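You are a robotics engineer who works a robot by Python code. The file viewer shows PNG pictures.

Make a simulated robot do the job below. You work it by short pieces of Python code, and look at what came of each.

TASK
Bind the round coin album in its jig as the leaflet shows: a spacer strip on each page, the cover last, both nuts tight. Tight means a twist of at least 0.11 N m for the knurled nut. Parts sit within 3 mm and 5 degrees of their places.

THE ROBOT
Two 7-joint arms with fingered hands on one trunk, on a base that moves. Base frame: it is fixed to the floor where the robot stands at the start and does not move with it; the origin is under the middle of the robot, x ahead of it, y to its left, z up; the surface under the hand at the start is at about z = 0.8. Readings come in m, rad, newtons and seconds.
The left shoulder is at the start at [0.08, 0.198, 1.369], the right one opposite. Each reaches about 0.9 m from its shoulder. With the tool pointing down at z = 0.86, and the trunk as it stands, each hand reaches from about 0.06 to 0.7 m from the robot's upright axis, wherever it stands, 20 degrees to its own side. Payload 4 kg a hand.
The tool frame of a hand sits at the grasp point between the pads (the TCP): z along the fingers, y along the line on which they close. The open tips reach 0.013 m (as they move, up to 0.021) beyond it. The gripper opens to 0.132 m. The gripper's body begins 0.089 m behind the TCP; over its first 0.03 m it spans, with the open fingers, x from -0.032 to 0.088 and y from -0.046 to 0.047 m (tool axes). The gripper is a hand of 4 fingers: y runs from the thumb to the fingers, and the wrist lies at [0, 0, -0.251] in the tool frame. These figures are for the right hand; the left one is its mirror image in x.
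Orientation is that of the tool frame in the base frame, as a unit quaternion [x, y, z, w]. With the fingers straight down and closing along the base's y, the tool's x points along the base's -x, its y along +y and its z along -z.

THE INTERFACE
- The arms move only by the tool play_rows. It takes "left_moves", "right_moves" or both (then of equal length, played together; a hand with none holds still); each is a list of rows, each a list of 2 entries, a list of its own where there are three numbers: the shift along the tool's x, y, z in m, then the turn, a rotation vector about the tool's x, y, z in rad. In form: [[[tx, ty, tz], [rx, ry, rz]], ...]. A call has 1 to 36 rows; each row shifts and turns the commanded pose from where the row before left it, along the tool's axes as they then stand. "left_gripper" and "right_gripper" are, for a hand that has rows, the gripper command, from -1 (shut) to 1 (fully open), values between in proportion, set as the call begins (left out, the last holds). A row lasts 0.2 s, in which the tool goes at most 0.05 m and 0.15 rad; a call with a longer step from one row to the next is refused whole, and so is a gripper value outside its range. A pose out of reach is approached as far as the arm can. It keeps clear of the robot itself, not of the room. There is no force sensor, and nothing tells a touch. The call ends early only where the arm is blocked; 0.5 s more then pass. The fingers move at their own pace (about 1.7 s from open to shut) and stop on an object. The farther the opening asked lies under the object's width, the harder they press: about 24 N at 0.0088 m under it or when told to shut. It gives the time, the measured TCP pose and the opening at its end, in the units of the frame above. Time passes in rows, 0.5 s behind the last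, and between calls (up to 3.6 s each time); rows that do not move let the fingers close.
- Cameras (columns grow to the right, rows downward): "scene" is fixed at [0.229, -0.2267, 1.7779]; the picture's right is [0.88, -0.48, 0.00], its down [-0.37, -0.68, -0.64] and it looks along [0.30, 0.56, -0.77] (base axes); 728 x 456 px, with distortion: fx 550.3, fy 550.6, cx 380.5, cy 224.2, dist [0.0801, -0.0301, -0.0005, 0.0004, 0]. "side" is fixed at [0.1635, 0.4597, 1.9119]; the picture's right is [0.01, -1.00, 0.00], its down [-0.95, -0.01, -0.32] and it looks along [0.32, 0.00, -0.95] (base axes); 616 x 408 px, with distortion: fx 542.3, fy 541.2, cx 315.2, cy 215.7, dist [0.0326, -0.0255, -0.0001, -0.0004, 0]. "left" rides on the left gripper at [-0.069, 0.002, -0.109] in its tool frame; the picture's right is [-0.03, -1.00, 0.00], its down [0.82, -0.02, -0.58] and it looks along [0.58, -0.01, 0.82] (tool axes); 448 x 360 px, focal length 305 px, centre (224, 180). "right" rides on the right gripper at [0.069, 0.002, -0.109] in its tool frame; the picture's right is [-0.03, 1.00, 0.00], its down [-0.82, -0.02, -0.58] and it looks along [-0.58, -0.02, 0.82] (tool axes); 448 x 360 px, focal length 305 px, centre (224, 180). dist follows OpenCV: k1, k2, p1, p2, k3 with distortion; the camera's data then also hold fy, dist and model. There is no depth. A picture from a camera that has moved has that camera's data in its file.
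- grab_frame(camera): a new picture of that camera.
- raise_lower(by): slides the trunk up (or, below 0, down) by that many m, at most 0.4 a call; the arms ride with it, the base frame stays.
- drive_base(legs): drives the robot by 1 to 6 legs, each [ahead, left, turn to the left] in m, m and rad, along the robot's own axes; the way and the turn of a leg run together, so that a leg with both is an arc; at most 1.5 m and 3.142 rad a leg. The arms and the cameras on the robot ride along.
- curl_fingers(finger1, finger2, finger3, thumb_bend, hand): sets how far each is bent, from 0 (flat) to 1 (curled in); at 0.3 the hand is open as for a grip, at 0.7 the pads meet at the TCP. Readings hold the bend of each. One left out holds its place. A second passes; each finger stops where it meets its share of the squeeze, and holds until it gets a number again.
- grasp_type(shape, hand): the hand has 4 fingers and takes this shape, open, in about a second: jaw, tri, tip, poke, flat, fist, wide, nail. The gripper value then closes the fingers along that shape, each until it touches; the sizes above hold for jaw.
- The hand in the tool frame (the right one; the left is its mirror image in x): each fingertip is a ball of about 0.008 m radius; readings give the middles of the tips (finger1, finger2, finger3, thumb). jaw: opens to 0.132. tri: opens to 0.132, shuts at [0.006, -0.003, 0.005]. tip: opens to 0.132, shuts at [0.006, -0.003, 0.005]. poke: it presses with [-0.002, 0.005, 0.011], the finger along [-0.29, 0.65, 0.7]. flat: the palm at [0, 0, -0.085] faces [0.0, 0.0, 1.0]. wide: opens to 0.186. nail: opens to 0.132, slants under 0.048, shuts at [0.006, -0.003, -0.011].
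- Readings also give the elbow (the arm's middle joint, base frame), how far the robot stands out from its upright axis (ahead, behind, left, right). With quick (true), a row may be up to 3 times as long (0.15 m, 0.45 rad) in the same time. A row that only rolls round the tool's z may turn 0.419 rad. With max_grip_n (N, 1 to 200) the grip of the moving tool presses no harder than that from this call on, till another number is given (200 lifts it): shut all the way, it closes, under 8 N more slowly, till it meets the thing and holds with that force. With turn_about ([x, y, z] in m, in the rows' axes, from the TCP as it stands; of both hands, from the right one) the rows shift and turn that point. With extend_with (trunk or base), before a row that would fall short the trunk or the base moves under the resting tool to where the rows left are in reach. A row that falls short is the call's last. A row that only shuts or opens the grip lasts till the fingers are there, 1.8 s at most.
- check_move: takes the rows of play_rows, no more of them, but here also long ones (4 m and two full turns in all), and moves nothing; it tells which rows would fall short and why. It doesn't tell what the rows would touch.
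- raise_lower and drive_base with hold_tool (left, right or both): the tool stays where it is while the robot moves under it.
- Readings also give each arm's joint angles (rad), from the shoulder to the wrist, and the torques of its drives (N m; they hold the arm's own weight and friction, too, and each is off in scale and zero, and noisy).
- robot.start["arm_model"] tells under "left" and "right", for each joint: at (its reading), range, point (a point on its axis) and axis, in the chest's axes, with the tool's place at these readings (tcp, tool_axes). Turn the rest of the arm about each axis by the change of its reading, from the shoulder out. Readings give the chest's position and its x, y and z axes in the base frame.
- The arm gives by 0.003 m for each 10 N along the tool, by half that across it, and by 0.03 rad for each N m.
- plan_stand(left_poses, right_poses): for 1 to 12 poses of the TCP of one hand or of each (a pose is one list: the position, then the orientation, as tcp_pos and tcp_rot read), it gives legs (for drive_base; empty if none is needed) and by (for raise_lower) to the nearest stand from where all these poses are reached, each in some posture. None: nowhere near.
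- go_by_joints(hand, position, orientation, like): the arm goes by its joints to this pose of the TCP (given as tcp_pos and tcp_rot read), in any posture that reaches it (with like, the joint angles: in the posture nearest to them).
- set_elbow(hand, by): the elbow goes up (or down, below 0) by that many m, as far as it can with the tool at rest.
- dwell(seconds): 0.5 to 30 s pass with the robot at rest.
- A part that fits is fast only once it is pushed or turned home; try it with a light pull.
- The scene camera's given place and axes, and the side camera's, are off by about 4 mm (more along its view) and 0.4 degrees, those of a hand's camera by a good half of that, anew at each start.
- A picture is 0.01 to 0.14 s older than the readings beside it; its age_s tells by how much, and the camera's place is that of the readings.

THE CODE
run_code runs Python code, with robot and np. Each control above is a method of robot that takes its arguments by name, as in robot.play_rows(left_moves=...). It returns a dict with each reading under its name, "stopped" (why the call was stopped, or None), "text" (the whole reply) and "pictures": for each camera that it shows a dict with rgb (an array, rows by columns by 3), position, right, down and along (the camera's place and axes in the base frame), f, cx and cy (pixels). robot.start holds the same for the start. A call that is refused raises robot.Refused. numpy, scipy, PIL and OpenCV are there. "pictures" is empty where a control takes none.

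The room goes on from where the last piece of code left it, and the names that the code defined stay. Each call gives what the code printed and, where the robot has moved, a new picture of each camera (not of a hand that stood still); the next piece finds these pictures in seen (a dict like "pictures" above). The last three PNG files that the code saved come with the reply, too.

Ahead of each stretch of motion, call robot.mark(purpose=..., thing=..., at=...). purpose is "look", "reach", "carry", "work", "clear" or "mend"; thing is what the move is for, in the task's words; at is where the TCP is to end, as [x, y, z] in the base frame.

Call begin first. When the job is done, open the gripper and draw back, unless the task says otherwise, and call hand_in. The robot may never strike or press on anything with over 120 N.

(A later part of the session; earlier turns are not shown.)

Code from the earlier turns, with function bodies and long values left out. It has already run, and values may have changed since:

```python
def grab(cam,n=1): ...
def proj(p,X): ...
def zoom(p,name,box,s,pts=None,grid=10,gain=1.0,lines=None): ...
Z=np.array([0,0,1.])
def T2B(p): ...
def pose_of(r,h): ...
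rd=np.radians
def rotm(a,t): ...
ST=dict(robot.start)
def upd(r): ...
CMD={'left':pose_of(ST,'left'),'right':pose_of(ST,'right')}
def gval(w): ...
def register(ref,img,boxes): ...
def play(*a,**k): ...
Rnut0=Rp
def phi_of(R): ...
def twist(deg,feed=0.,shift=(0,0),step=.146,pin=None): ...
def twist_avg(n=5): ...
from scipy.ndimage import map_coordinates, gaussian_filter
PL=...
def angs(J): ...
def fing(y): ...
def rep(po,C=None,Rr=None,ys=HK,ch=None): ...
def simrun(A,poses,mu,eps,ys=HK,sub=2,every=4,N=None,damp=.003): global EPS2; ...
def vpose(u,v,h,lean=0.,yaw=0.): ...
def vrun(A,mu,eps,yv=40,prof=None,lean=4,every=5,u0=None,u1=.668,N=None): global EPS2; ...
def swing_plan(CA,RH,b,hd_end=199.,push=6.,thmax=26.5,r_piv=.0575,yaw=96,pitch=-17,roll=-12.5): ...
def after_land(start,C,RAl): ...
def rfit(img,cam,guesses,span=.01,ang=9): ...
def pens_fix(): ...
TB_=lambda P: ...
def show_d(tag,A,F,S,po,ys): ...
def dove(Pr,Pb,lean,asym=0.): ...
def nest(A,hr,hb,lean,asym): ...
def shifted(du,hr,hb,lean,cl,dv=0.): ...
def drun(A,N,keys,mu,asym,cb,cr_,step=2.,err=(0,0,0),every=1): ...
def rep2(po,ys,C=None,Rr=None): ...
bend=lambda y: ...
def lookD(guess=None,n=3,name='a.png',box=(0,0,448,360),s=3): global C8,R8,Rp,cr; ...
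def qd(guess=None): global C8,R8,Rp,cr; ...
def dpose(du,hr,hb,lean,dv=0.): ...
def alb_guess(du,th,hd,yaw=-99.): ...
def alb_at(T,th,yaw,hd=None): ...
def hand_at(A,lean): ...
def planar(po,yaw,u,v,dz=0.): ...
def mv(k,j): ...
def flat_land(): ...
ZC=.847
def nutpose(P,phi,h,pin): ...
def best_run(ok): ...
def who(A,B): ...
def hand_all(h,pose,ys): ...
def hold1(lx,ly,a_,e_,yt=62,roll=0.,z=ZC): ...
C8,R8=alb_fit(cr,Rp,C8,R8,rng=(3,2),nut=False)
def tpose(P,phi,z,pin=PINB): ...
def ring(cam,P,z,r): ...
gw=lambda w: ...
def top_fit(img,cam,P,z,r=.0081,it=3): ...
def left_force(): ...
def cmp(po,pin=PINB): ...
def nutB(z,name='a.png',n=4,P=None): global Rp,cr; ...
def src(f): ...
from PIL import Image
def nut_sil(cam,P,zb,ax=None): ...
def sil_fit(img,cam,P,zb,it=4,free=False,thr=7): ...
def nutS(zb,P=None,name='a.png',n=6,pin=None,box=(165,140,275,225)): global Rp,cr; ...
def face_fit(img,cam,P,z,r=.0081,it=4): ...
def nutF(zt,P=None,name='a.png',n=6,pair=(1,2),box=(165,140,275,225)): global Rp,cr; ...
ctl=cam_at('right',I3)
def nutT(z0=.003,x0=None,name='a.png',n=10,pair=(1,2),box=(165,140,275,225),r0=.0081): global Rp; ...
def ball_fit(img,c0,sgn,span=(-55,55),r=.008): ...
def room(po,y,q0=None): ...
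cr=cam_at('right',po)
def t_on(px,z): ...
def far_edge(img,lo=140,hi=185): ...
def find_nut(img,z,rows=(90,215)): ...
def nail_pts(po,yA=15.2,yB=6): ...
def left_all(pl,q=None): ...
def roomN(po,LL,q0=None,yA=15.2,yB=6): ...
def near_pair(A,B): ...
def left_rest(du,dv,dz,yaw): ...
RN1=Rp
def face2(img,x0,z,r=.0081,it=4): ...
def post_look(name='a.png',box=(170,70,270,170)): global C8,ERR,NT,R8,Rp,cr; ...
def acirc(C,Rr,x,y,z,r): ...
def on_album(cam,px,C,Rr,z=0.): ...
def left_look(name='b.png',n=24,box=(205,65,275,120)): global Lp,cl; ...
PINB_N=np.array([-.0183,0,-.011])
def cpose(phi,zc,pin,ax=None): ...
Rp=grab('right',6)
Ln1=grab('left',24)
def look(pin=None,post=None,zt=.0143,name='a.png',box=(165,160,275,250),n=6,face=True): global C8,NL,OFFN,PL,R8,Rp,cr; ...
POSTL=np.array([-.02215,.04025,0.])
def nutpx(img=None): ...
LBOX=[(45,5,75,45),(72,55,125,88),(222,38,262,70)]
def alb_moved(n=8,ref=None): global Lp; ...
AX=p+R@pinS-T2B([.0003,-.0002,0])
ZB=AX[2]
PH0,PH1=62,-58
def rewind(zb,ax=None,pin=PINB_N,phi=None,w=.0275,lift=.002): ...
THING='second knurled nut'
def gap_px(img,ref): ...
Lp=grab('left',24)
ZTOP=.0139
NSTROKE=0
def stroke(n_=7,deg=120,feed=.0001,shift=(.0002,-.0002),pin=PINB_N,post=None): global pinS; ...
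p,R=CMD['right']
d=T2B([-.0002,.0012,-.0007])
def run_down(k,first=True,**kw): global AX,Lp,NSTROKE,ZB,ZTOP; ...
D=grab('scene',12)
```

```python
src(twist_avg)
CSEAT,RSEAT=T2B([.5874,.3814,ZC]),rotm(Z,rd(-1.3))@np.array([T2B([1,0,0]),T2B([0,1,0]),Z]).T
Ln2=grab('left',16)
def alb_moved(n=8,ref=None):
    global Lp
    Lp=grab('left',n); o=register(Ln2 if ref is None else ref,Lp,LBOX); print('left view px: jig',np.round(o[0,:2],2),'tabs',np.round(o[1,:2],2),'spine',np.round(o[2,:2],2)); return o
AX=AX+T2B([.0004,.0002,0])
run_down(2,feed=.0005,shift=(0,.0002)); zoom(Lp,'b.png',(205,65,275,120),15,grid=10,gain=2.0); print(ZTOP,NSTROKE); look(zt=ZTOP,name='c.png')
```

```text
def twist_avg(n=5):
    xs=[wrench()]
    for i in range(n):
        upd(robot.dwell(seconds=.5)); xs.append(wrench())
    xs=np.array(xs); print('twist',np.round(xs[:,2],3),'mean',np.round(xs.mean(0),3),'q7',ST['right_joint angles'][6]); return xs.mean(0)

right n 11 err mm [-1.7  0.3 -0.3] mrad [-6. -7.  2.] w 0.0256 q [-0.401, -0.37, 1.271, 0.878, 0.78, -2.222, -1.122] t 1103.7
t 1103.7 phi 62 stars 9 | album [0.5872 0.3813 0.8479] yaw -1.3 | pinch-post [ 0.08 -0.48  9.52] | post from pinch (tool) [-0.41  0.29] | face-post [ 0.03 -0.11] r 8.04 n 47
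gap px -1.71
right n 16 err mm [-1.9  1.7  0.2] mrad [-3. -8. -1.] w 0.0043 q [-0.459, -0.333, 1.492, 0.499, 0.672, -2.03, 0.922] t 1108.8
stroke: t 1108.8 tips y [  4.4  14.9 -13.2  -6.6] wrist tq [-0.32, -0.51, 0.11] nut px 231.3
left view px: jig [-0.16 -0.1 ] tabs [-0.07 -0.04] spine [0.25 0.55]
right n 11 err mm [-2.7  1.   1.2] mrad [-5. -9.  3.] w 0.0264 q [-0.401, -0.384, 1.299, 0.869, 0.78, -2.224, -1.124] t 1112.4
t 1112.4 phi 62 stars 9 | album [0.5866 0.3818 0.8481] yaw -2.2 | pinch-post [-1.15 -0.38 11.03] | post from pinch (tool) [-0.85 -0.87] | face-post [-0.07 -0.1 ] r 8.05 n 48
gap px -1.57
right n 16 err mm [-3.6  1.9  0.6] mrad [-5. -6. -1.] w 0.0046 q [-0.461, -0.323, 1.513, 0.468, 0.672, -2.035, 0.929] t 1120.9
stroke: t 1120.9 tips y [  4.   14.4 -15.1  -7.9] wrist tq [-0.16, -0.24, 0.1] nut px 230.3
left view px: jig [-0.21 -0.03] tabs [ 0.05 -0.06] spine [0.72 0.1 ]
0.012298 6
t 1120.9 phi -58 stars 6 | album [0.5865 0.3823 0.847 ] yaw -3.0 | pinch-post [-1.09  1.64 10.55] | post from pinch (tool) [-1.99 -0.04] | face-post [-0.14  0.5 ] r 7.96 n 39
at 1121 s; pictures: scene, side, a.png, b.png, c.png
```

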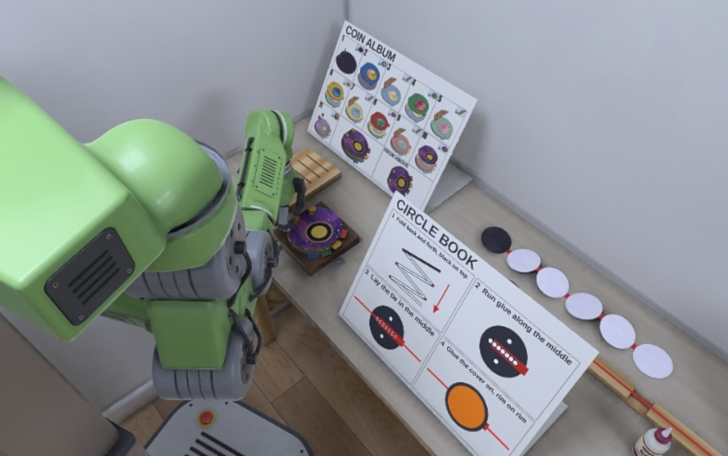

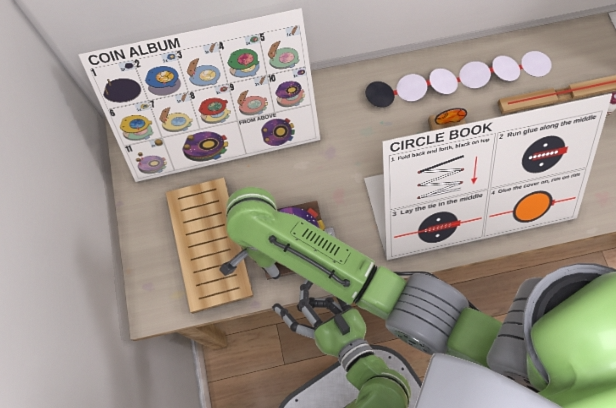

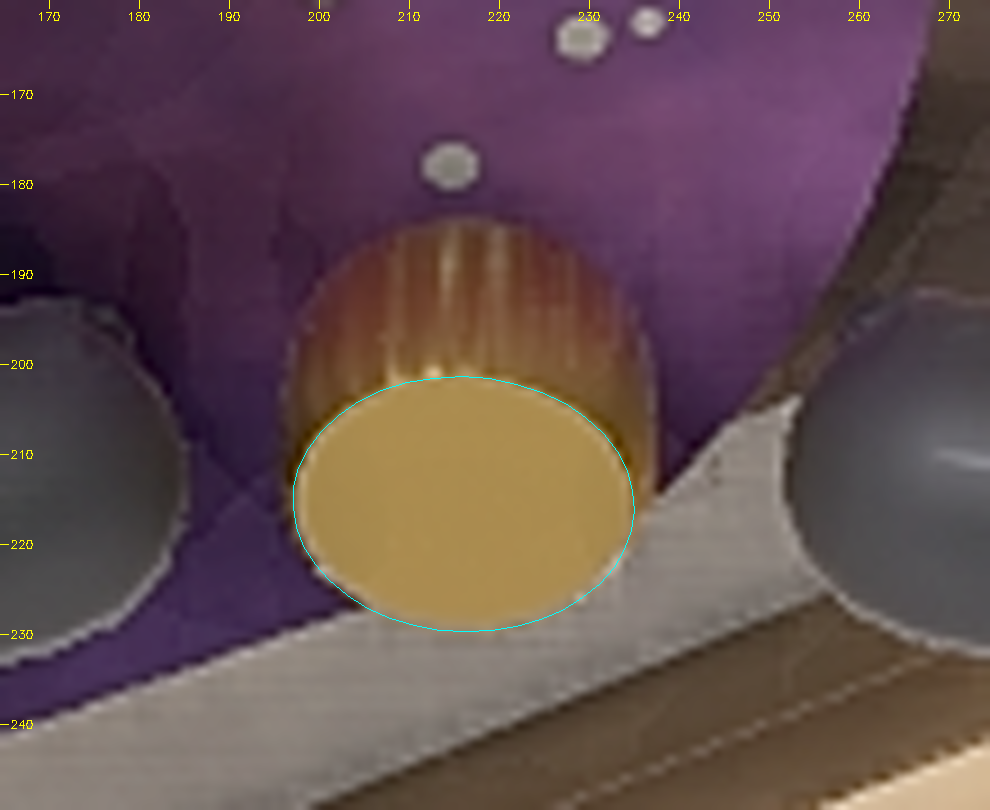

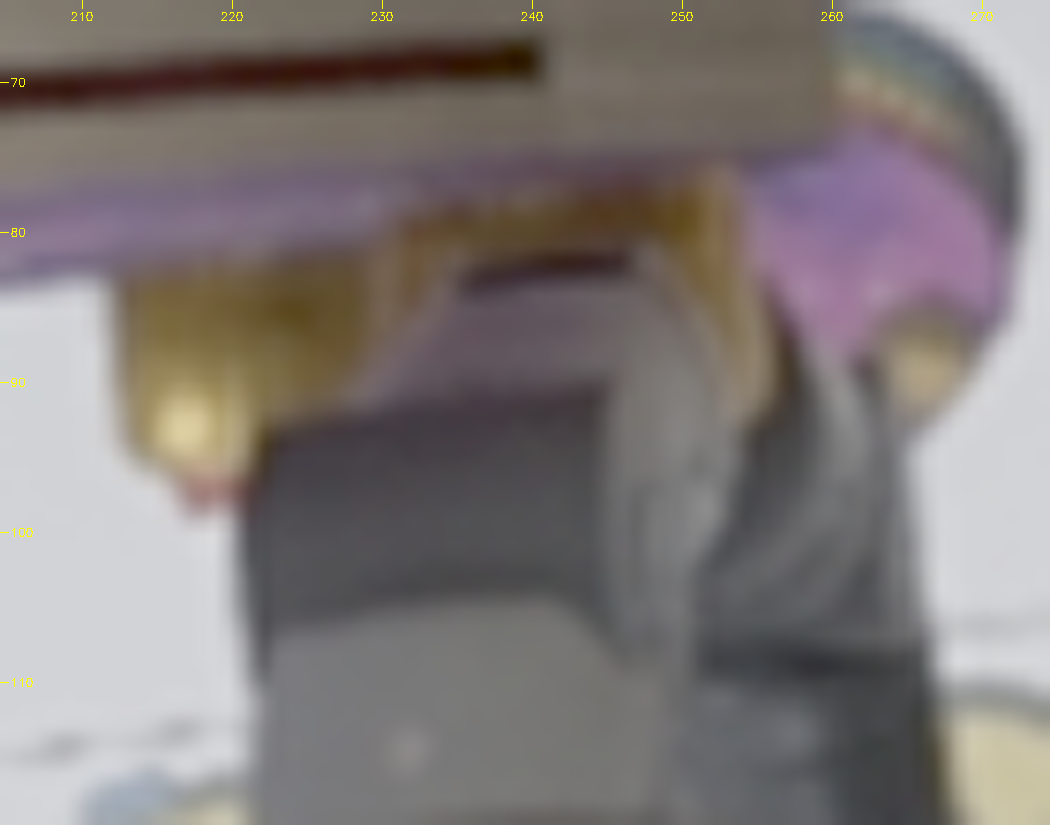

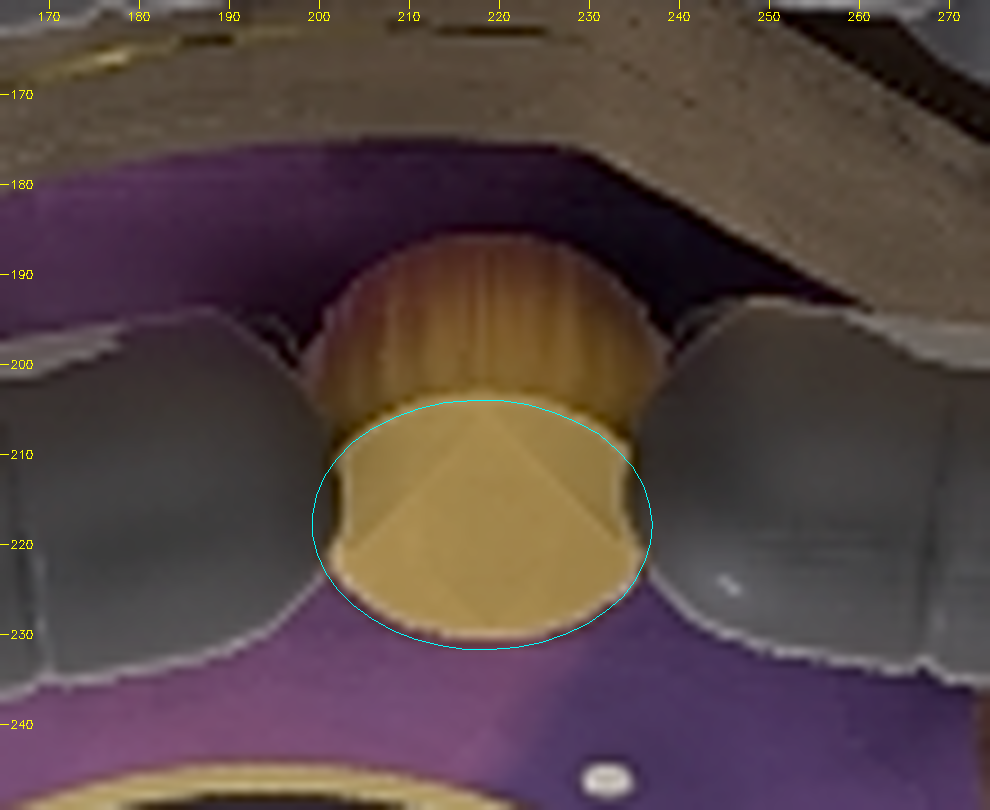

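```python
def knurl(img,top,ns=(24,),band=(.0025,.0095),span=58,show_=None):
    "shading of the knurl round the side that faces the camera; angles in the tool's frame (0 toward +x)"
    th=rd(np.linspace(-span,span,233)); zs=np.linspace(*band,15); A=np.log(img['avg'][...,:2].sum(2)+20)
    S=np.array([map_coordinates(A,proj(ctl,np.c_[top[0]+.0088*np.cos(th),top[1]+.0088*np.sin(th),top[2]+z+0*th]).T[::-1],order=3) for z in zs])
    s=S.mean(0); s=s-gaussian_filter(s,14); w=np.hanning(len(th))
    if show_: Image.fromarray(np.clip((S-gaussian_filter(S,(3,14)))*900+128,0,255).astype('uint8')).resize((932,180),Image.BICUBIC).save(show_)
    return [(s*w*np.exp(-1j*n*th)).sum()/w.sum() for n in ns]
def top_tool(zt=None,post=None):
    po=pose_of(ST,'right'); return po[1].T@(C8+R8@np.r_[NL[:2],ZTOP if zt is None else zt]-po[0])
Rp=grab('right',24); tt=top_tool(); print(np.round(tt*1e3,2)); ns=list(range(16,44,2)); k=knurl(Rp,tt,ns,show_='a.png'); print([(n,round(abs(x)*1e3,1)) for n,x in zip(ns,k)])
for im,t0 in((RN1,np.array([.01865,.0003,-.0153])),(Rnut0,np.array([.018,-.0008,.002]))):
    k=knurl(im,t0,ns); print([(n,round(abs(x)*1e3,1)) for n,x in zip(ns,k)])
tq=[]
for i in range(6):
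    r=robot.grab_frame(camera='right'); tq.append(r.get('right_joint torques'))
print(tq, list(r.keys())[:12])
```

```text
[-19.81   0.14 -12.72]
[(16, np.float64(8.7)), (18, np.float64(20.0)), (20, np.float64(18.1)), (22, np.float64(3.1)), (24, np.float64(17.0)), (26, np.float64(20.7)), (28, np.float64(9.2)), (30, np.float64(5.7)), (32, np.float64(12.1)), (34, np.float64(8.0)), (36, np.float64(2.8)), (38, np.float64(5.9)), (40, np.float64(5.6)), (42, np.float64(4.3))]
[(16, np.float64(2.9)), (18, np.float64(5.2)), (20, np.float64(3.5)), (22, np.float64(2.1)), (24, np.float64(5.8)), (26, np.float64(8.7)), (28, np.float64(9.2)), (30, np.float64(6.3)), (32, np.float64(1.7)), (34, np.float64(0.9)), (36, np.float64(0.2)), (38, np.float64(2.1)), (40, np.float64(3.6)), (42, np.float64(4.3))]
[(16, np.float64(2.6)), (18, np.float64(2.8)), (20, np.float64(7.1)), (22, np.float64(14.0)), (24, np.float64(13.0)), (26, np.float64(5.4)), (28, np.float64(5.3)), (30, np.float64(5.1)), (32, np.float64(1.2)), (34, np.float64(2.8)), (36, np.float64(4.1)), (38, np.float64(3.6)), (40, np.float64(4.8)), (42, np.float64(5.1))]
[None, None, None, None, None, None] ['stopped', 'text', 'taken', 'pictures']
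at 1121 s; pictures: a.png
```

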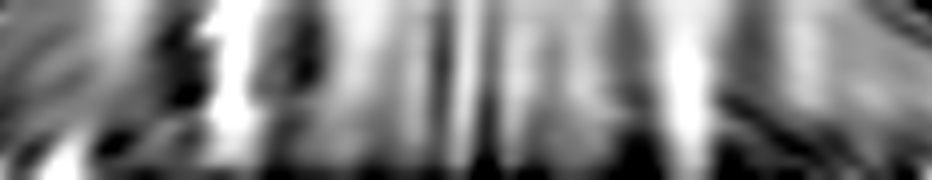

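```python
def scallop(img,top,z=.0112,span=52,r=.009):
    th=rd(np.linspace(-span,span,105)); A=gaussian_filter(img['avg'][...,0]+img['avg'][...,1]-1.2*img['avg'][...,2],.4); rs=np.linspace(r-.0016,r+.0016,33); out=[]
    for a in th:
        q=proj(ctl,np.c_[top[0]+rs*np.cos(a),top[1]+rs*np.sin(a),top[2]+z+0*rs]); v=map_coordinates(A,(q[:,1],q[:,0]),order=3); g=np.clip(-np.gradient(v),0,None); g=np.clip(g-.4*g.max(),0,None); out.append((g@rs)/(g.sum()+1e-9))
    out=np.array(out)*1e3; return th,out-np.polyval(np.polyfit(th,out,4),th)
def harm(th,s,n): w=np.hanning(len(th)+20)[10:-10]; return (s*w*np.exp(-1j*n*th)).sum()/w.sum()*2
ns=list(range(16,40,2))
for im,t0 in((Rp,tt),(RN1,np.array([.01865,.0003,-.0153])),(Rnut0,np.array([.018,-.0008,.002]))):
    th,s=scallop(im,t0); print([(n,round(abs(harm(th,s,n)),3)) for n in ns],'phase24 %.1f'%(-np.degrees(np.angle(harm(th,s,24)))/24))
zoom(Rp,'a.png',(195,180,243,212),22,grid=10,gain=2.2)
```

```text
[(16, np.float64(0.022)), (18, np.float64(0.08)), (20, np.float64(0.08)), (22, np.float64(0.021)), (24, np.float64(0.061)), (26, np.float64(0.048)), (28, np.float64(0.018)), (30, np.float64(0.024)), (32, np.float64(0.012)), (34, np.float64(0.011)), (36, np.float64(0.024)), (38, np.float64(0.02))] phase24 -1.6
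[(16, np.float64(0.063)), (18, np.float64(0.039)), (20, np.float64(0.07)), (22, np.float64(0.103)), (24, np.float64(0.076)), (26, np.float64(0.025)), (28, np.float64(0.001)), (30, np.float64(0.014)), (32, np.float64(0.026)), (34, np.float64(0.025)), (36, np.float64(0.023)), (38, np.float64(0.016))] phase24 0.7
[(16, np.float64(0.029)), (18, np.float64(0.028)), (20, np.float64(0.091)), (22, np.float64(0.119)), (24, np.float64(0.059)), (26, np.float64(0.025)), (28, np.float64(0.032)), (30, np.float64(0.02)), (32, np.float64(0.048)), (34, np.float64(0.054)), (36, np.float64(0.044)), (38, np.float64(0.017))] phase24 3.1
at 1121 s; pictures: a.png
```

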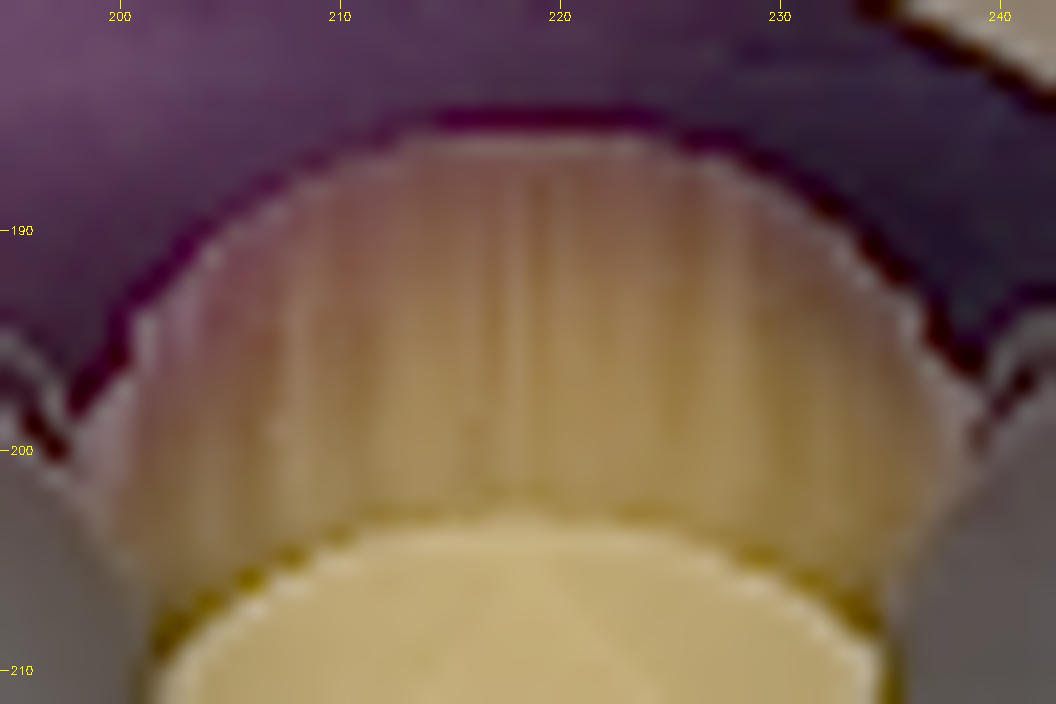

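```python
def centre(zb=.0094,bias=.0002,tol=.35,pin=PINB_N,post=None,zt=None,tries=2,**kw):
    "trim the open pinch onto the nut; bias: where the nut should stand along the tool's x"
    global AX,ZB
    post_=POSTL if post is None else post
    for i in range(tries):
        po=pose_of(ST,'right'); e=po[1]@np.r_[OFFN[0]*1e-3-bias,OFFN[1]*1e-3,0]; dz=zb-PL[2]
        if abs(OFFN[0]-bias*1e3)<tol and abs(OFFN[1])<.6 and abs(dz)<.00045: break
        p,R=CMD['right']; play(right=[(p+e+Z*dz,R)]); look(pin=pin,post=post,zt=ZTOP if zt is None else zt,**kw)
    p,R=CMD['right']; AX=p+R@pin; ZB=AX[2]
def tq7(n=4):
    xs=[ST['right_joint torques']]
    for i in range(n): upd(robot.dwell(seconds=.5)); xs.append(ST['right_joint torques'])
    xs=np.array(xs); print('q7 torque',xs[:,6],'mean %.3f'%xs[:,6].mean(),'others',np.round(xs.mean(0)[:6],2)); return xs.mean(0)
CSEAT,RSEAT=T2B([.5866,.3818,ZC]),rotm(Z,rd(-2.8))@np.array([T2B([1,0,0]),T2B([0,1,0]),Z]).T
AX=AX+T2B([.0003,.0002,0]); rewind(ZB-.0005); look(zt=ZTOP); centre(); RK=[grab('right',12)]
zoom(RK[0],'b.png',(190,175,245,235),16,grid=10,gain=1.5)
```

```text
right n 11 err mm [-2.2  0.4  1.1] mrad [ -2. -10.   3.] w 0.0269 q [-0.403, -0.379, 1.306, 0.866, 0.794, -2.239, -1.11] t 1124.4
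t 1124.4 phi 62 stars 8 | album [0.5878 0.3805 0.8474] yaw -3.1 | pinch-post [-1.49  0.41 10.91] | post from pinch (tool) [-0.25 -1.52] | face-post [ 0.01 -0.13] r 8.05 n 47
right n 1 err mm [-3.1  1.   1.3] mrad [-6. -7.  2.] w 0.0269 q [-0.4, -0.372, 1.299, 0.862, 0.791, -2.234, -1.115] t 1124.9
t 1124.9 phi 62 stars 8 | album [0.587  0.3811 0.848 ] yaw -3.2 | pinch-post [0.02 0.1  9.01] | post from pinch (tool) [ 0.09 -0.01] | face-post [-0.02 -0.16] r 8.02 n 48
at 1125 s; pictures: scene, right, side, a.png, b.png
```

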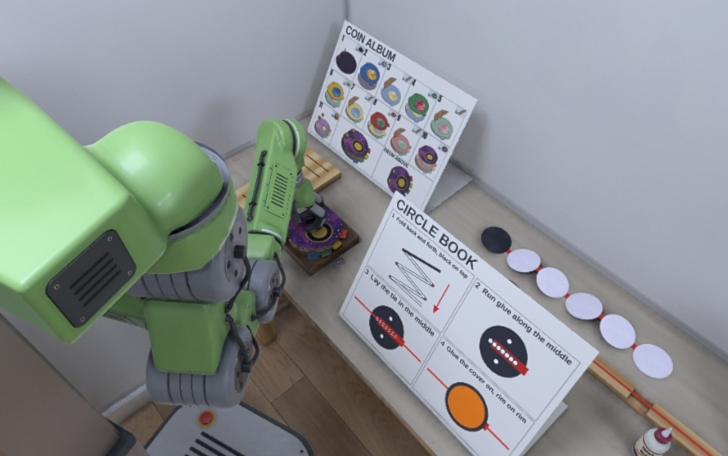

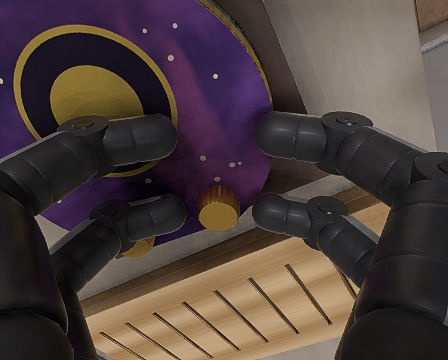

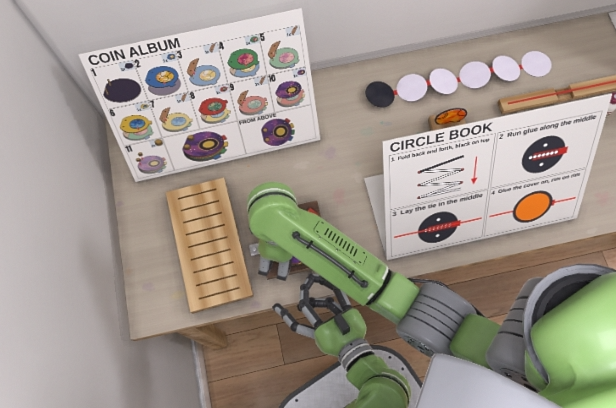

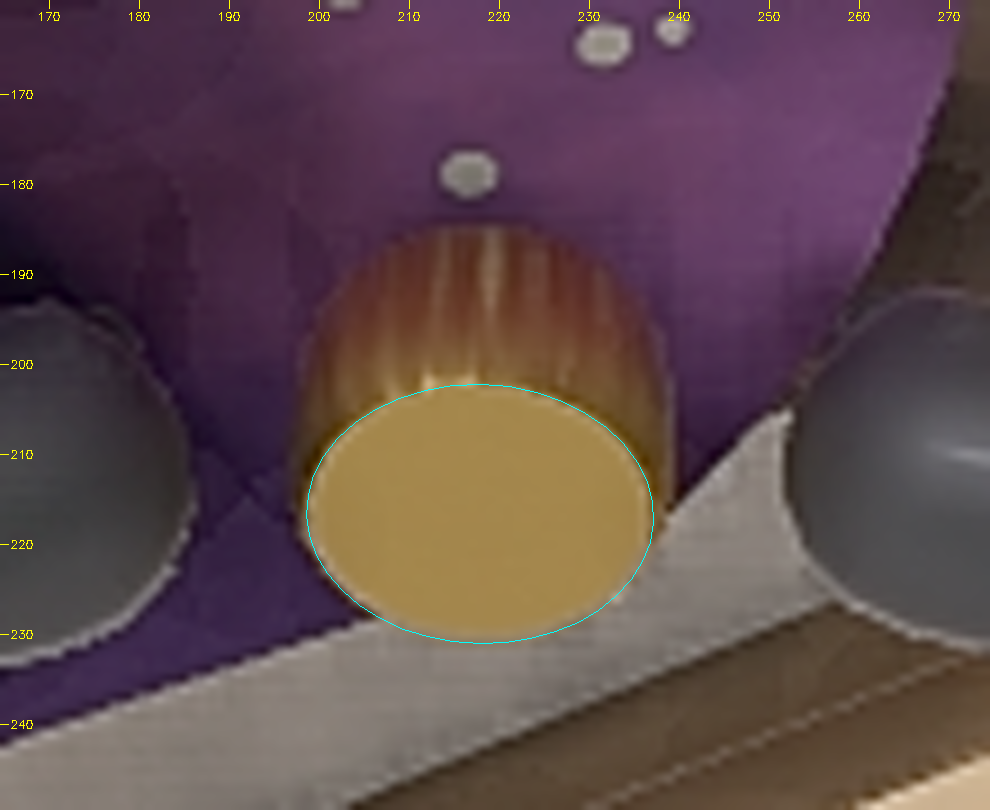

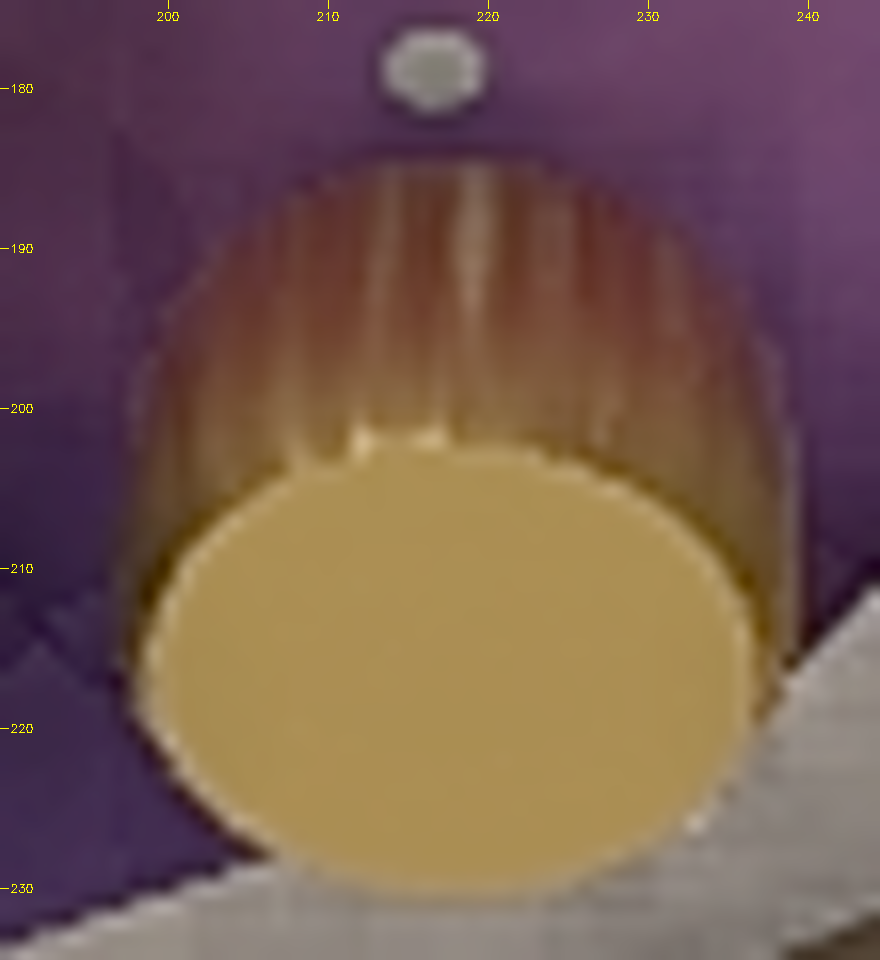

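```python
pinS=PINB_N+np.r_[OFFN[:2]*1e-3,0]
def step(deg,feed=0.,shift=(0,0),grip=None,n=0,pin=PINB_N,post=None,name='a.png',lookL=True,**kw):
    tw=twist(deg,feed,shift=shift,pin=pinS); robot.mark(purpose='work',thing=THING,at=tw[-1][0].tolist())
    if grip: play(right=[CMD['right']]+tw,rg=-1,max_grip_n=grip)
    else: play(right=tw)
    print('tips',np.round(np.array(ST['right_fingertips'])[:,1:]*1e3,1).tolist()); tq7(n); look(pin=pin,post=post,zt=ZTOP,name=name,**kw)
    if lookL: alb_moved(4)
step(50,.0002,grip=10,n=2)
```

```text
right n 7 err mm [-2.5  1.1  3.1] mrad [ -8. -10.   2.] w 0.0044 q [-0.44, -0.405, 1.426, 0.712, 0.733, -2.149, -0.257] t 1128.3
tips [[4.2, -11.0], [14.3, -12.3], [-15.3, -11.2], [-6.6, -11.0]]
q7 torque [0.21 0.02 0.17] mean 0.133 others [ 0.91 10.81 14.06  9.94 -0.36 -0.34]
t 1129.3 phi 12 stars 9 | album [0.5873 0.381  0.8498] yaw -3.3 | pinch-post [0.15 0.23 8.44] | post from pinch (tool) [ 0.18 -0.2 ] | face-post [-0.45  0.16] r 7.98 n 41
left view px: jig [-0.1  0.3] tabs [0.45 0.57] spine [0.81 1.37]
at 1129 s; pictures: scene, right, side, a.png
```

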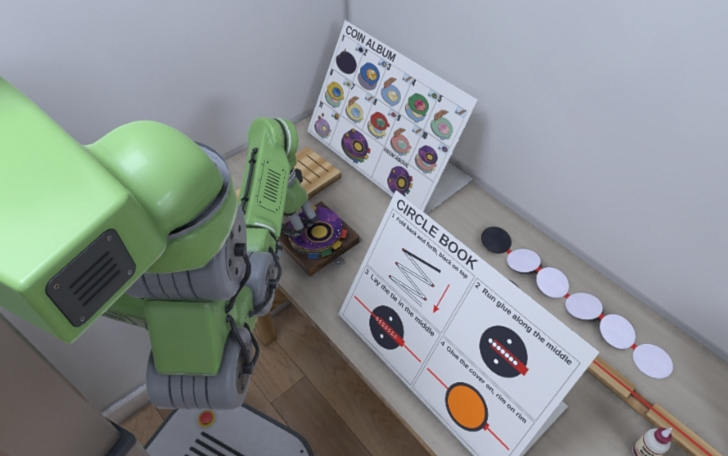

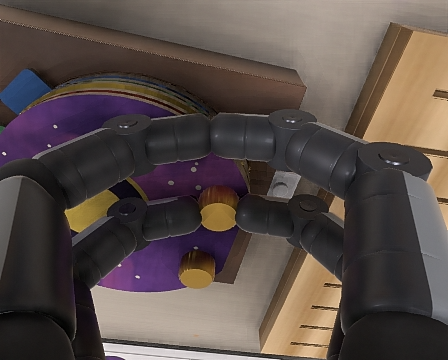

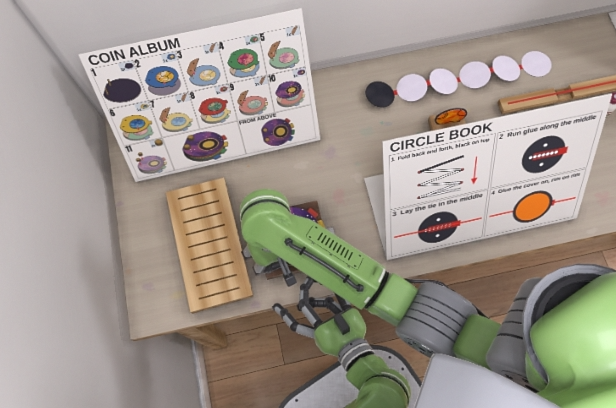

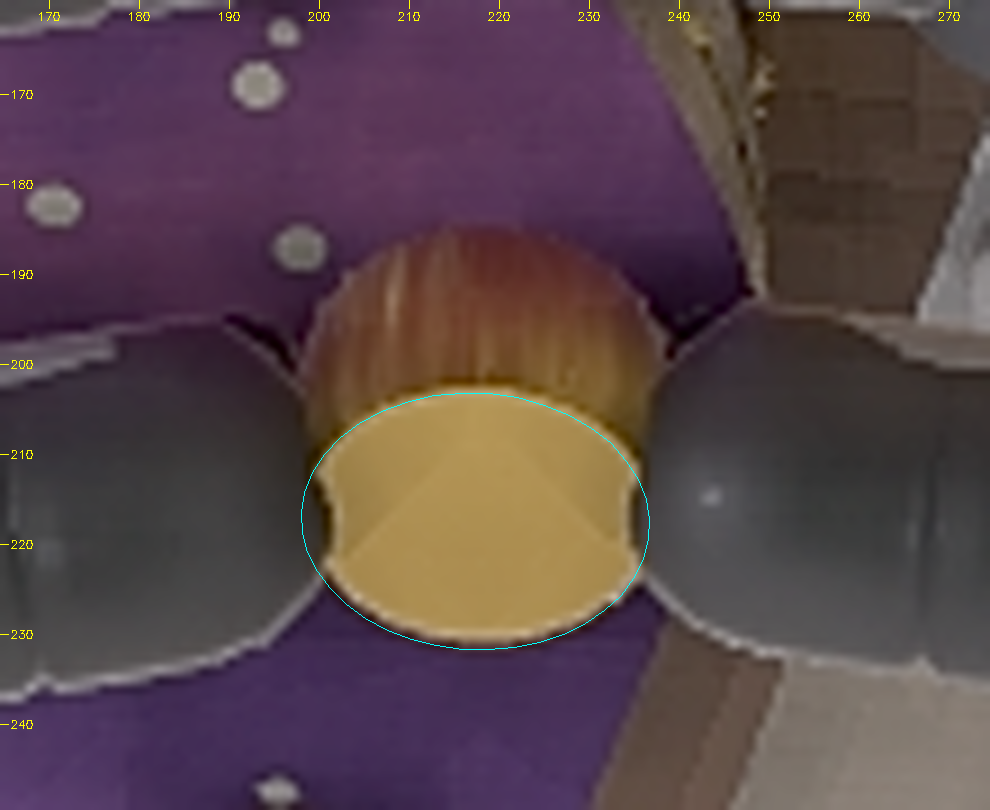

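```python
def step(deg,feed=0.,shift=(0,0),grip=None,n=0,pin=PINB_N,post=None,name='a.png',lookL=True,**kw):
    tw=twist(deg,0,shift=shift,pin=pinS); m=len(tw); tw=[(a-Z*feed*min(1,(i+1)/min(2,m)),b) for i,(a,b) in enumerate(tw)]
    robot.mark(purpose='work',thing=THING,at=tw[-1][0].tolist())
    if grip: play(right=[CMD['right']]+tw,rg=-1,max_grip_n=grip)
    else: play(right=tw)
    print('tips',np.round(np.array(ST['right_fingertips'])[:,1:]*1e3,1).tolist()); tq7(n); look(pin=pin,post=post,zt=ZTOP,name=name,**kw)
    if lookL: alb_moved(4)
ZTOP=.0121
step(35,.002,n=2)
```

```text
right n 5 err mm [-2.6  1.2  2.2] mrad [-7. -8. -1.] w 0.0045 q [-0.456, -0.374, 1.471, 0.604, 0.705, -2.1, 0.346] t 1130.9
tips [[4.2, -11.0], [14.3, -12.3], [-13.9, -12.2], [-6.6, -11.0]]
q7 torque [0.06 0.04 0.15] mean 0.083 others [ 0.47 10.66 12.89  8.93 -0.3  -0.3 ]
t 1131.9 phi -23 stars 9 | album [0.5873 0.3815 0.8479] yaw -3.3 | pinch-post [ 0.21 -0.14  7.45] | post from pinch (tool) [0.21 0.07] | face-post [-0.37  0.43] r 7.99 n 42
left view px: jig [0.04 0.26] tabs [0.27 0.28] spine [0.28 0.12]
at 1132 s; pictures: scene, right, side, a.png
```

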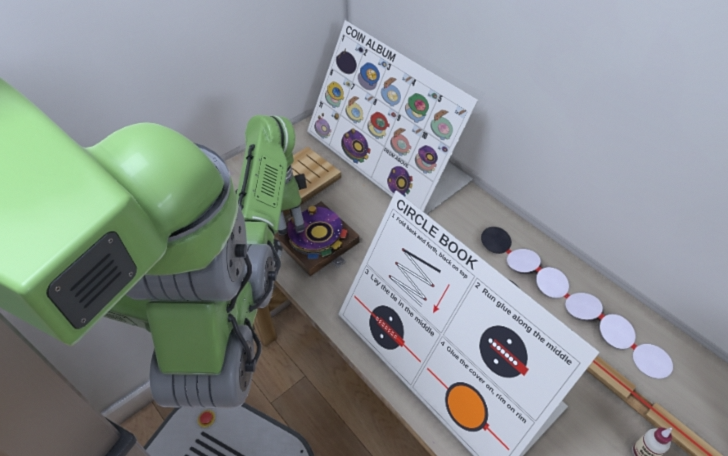

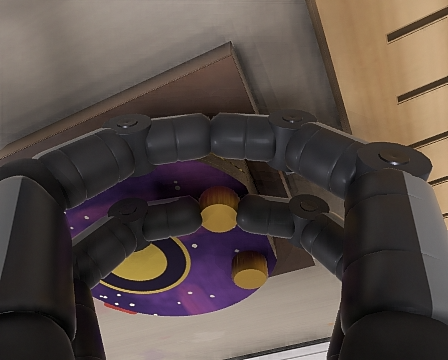

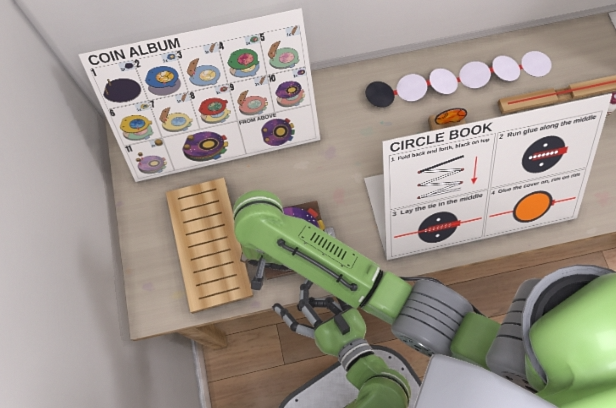

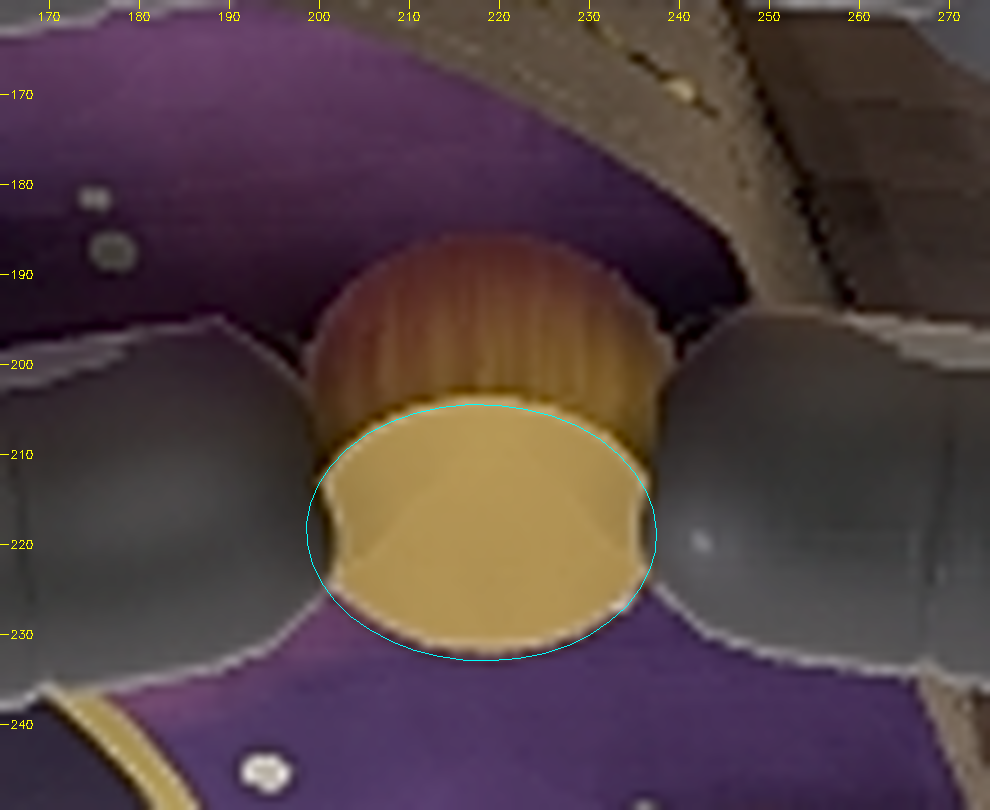

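```python
ZTOP=.01205
step(35,.0002,n=3,shift=(.0002,-.0001))
```

```text
right n 5 err mm [-3.6  0.4  1.6] mrad [-10.  -7.  -1.] w 0.0046 q [-0.456, -0.325, 1.515, 0.471, 0.674, -2.044, 0.929] t 1133.2
tips [[4.2, -11.0], [14.3, -12.3], [-13.9, -12.2], [-6.6, -11.0]]
q7 torque [0.12 0.15 0.07 0.03] mean 0.092 others [ 0.7  11.63 13.83  9.28 -0.36 -0.36]
t 1134.7 phi -58 stars 9 | album [0.5869 0.3813 0.8472] yaw -2.3 | pinch-post [ 0.32 -0.54  7.18] | post from pinch (tool) [0.57 0.07] | face-post [-0.24  0.56] r 7.93 n 44
left view px: jig [0.01 0.26] tabs [0.29 0.56] spine [0.16 0.56]
at 1135 s; pictures: scene, right, side, a.png
```

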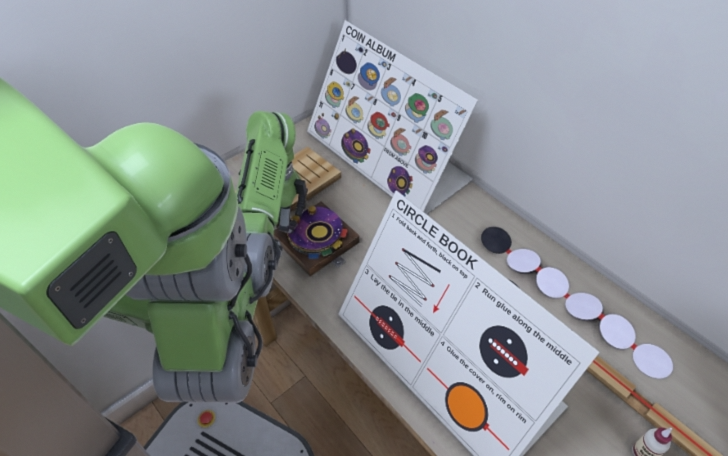

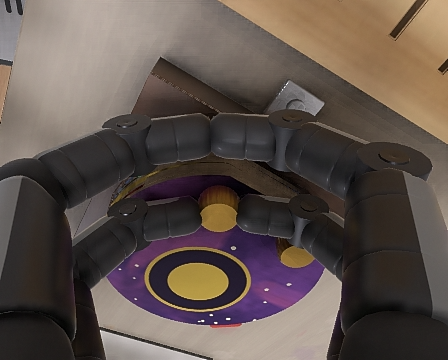

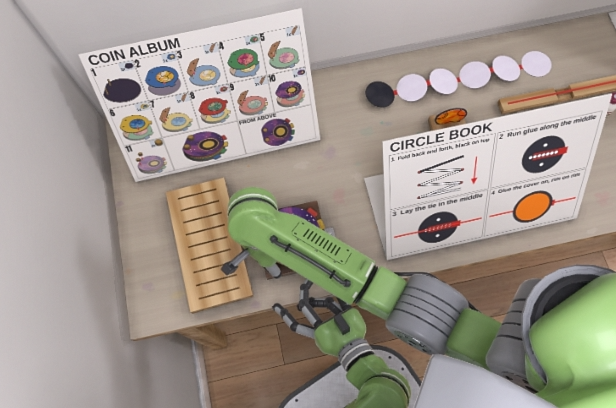

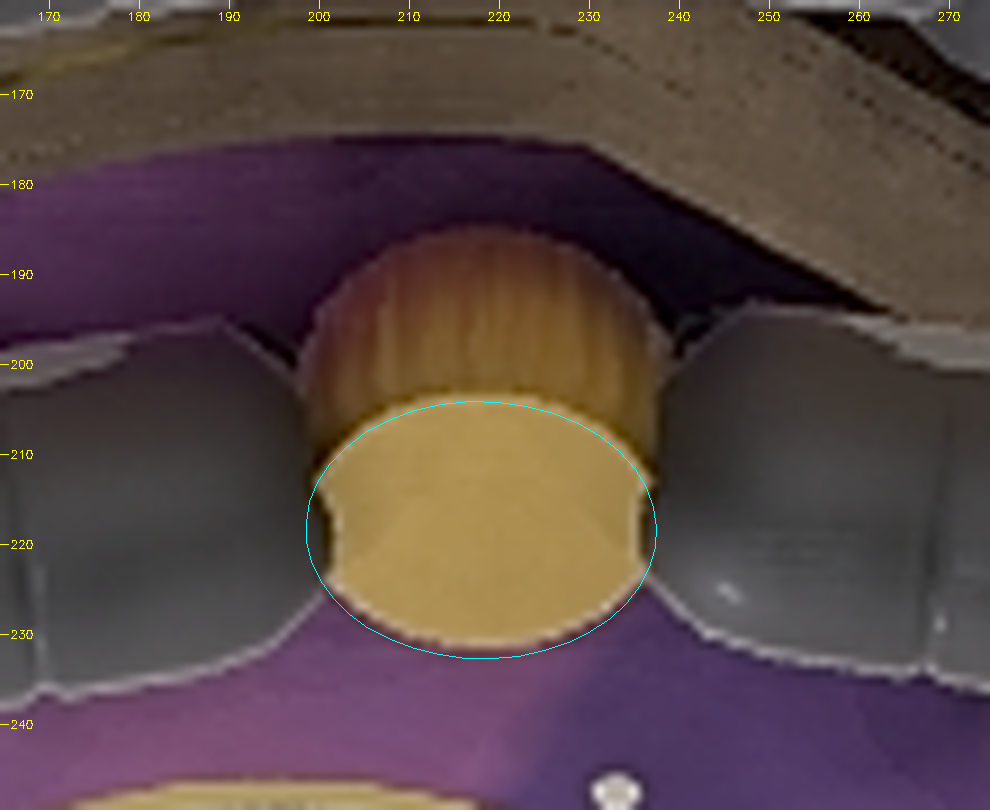

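```python
PICS=[(Rp,cr,C8.copy(),R8.copy())]
def rewind(zb,ax=None,pin=PINB_N,phi=None,w=.0275,lift=.002,relief=.0014):
    "ease the push, open, turn back round the nut a little higher, settle at the start of a stroke"
    ax=AX if ax is None else ax; phi=PH0 if phi is None else phi; p,R=CMD['right']; p=p+Z*relief; a0=phi_of(R); c0=p+R@pin; n=int(np.ceil(rd(phi-a0)/.27))+1
    ws=np.ones(n); ws[0]=ws[-1]=.5; ks=np.cumsum(ws)/ws.sum(); out=[(p,R),(p+Z*.0003,R),(p+Z*.0012,R)]
    for i,k in enumerate(ks):
        c=c0+(np.r_[ax[:2],zb]-c0)*k; out.append(tpose(c,a0+(phi-a0)*k,c[2]+(lift if i<n-1 else .0005),pin))
    out.append(tpose(ax,phi,zb,pin))
    robot.mark(purpose='reach',thing=THING,at=out[-1][0].tolist())
    play(right=out,rg=gval(w),max_grip_n=20,quick=True)
ZTOP=.012298-.000267
rewind(ZB); look(zt=ZTOP); PICS.append((Rp,cr,C8.copy(),R8.copy())); alb_moved(12); zoom(Lp,'c.png',(205,65,275,120),15,grid=10,gain=2.0)
RK.append(grab('right',12)); zoom(RK[-1],'b.png',(190,175,245,235),16,grid=10,gain=1.5)
```

```text
right n 13 err mm [-2.2 -1.   2.5] mrad [-5. -9.  3.] w 0.0264 q [-0.398, -0.391, 1.344, 0.827, 0.78, -2.222, -1.129] t 1137.4
t 1137.4 phi 62 stars 10 | album [0.5878 0.3805 0.8486] yaw -2.2 | pinch-post [ 0.76 -0.87  9.57] | post from pinch (tool) [-0.46  1.07] | face-post [-0.01 -0.12] r 8.08 n 48
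left view px: jig [0.53 0.32] tabs [0.62 0.39] spine [0.71 0.11]
at 1137 s; pictures: scene, right, side, a.png, c.png, b.png
```

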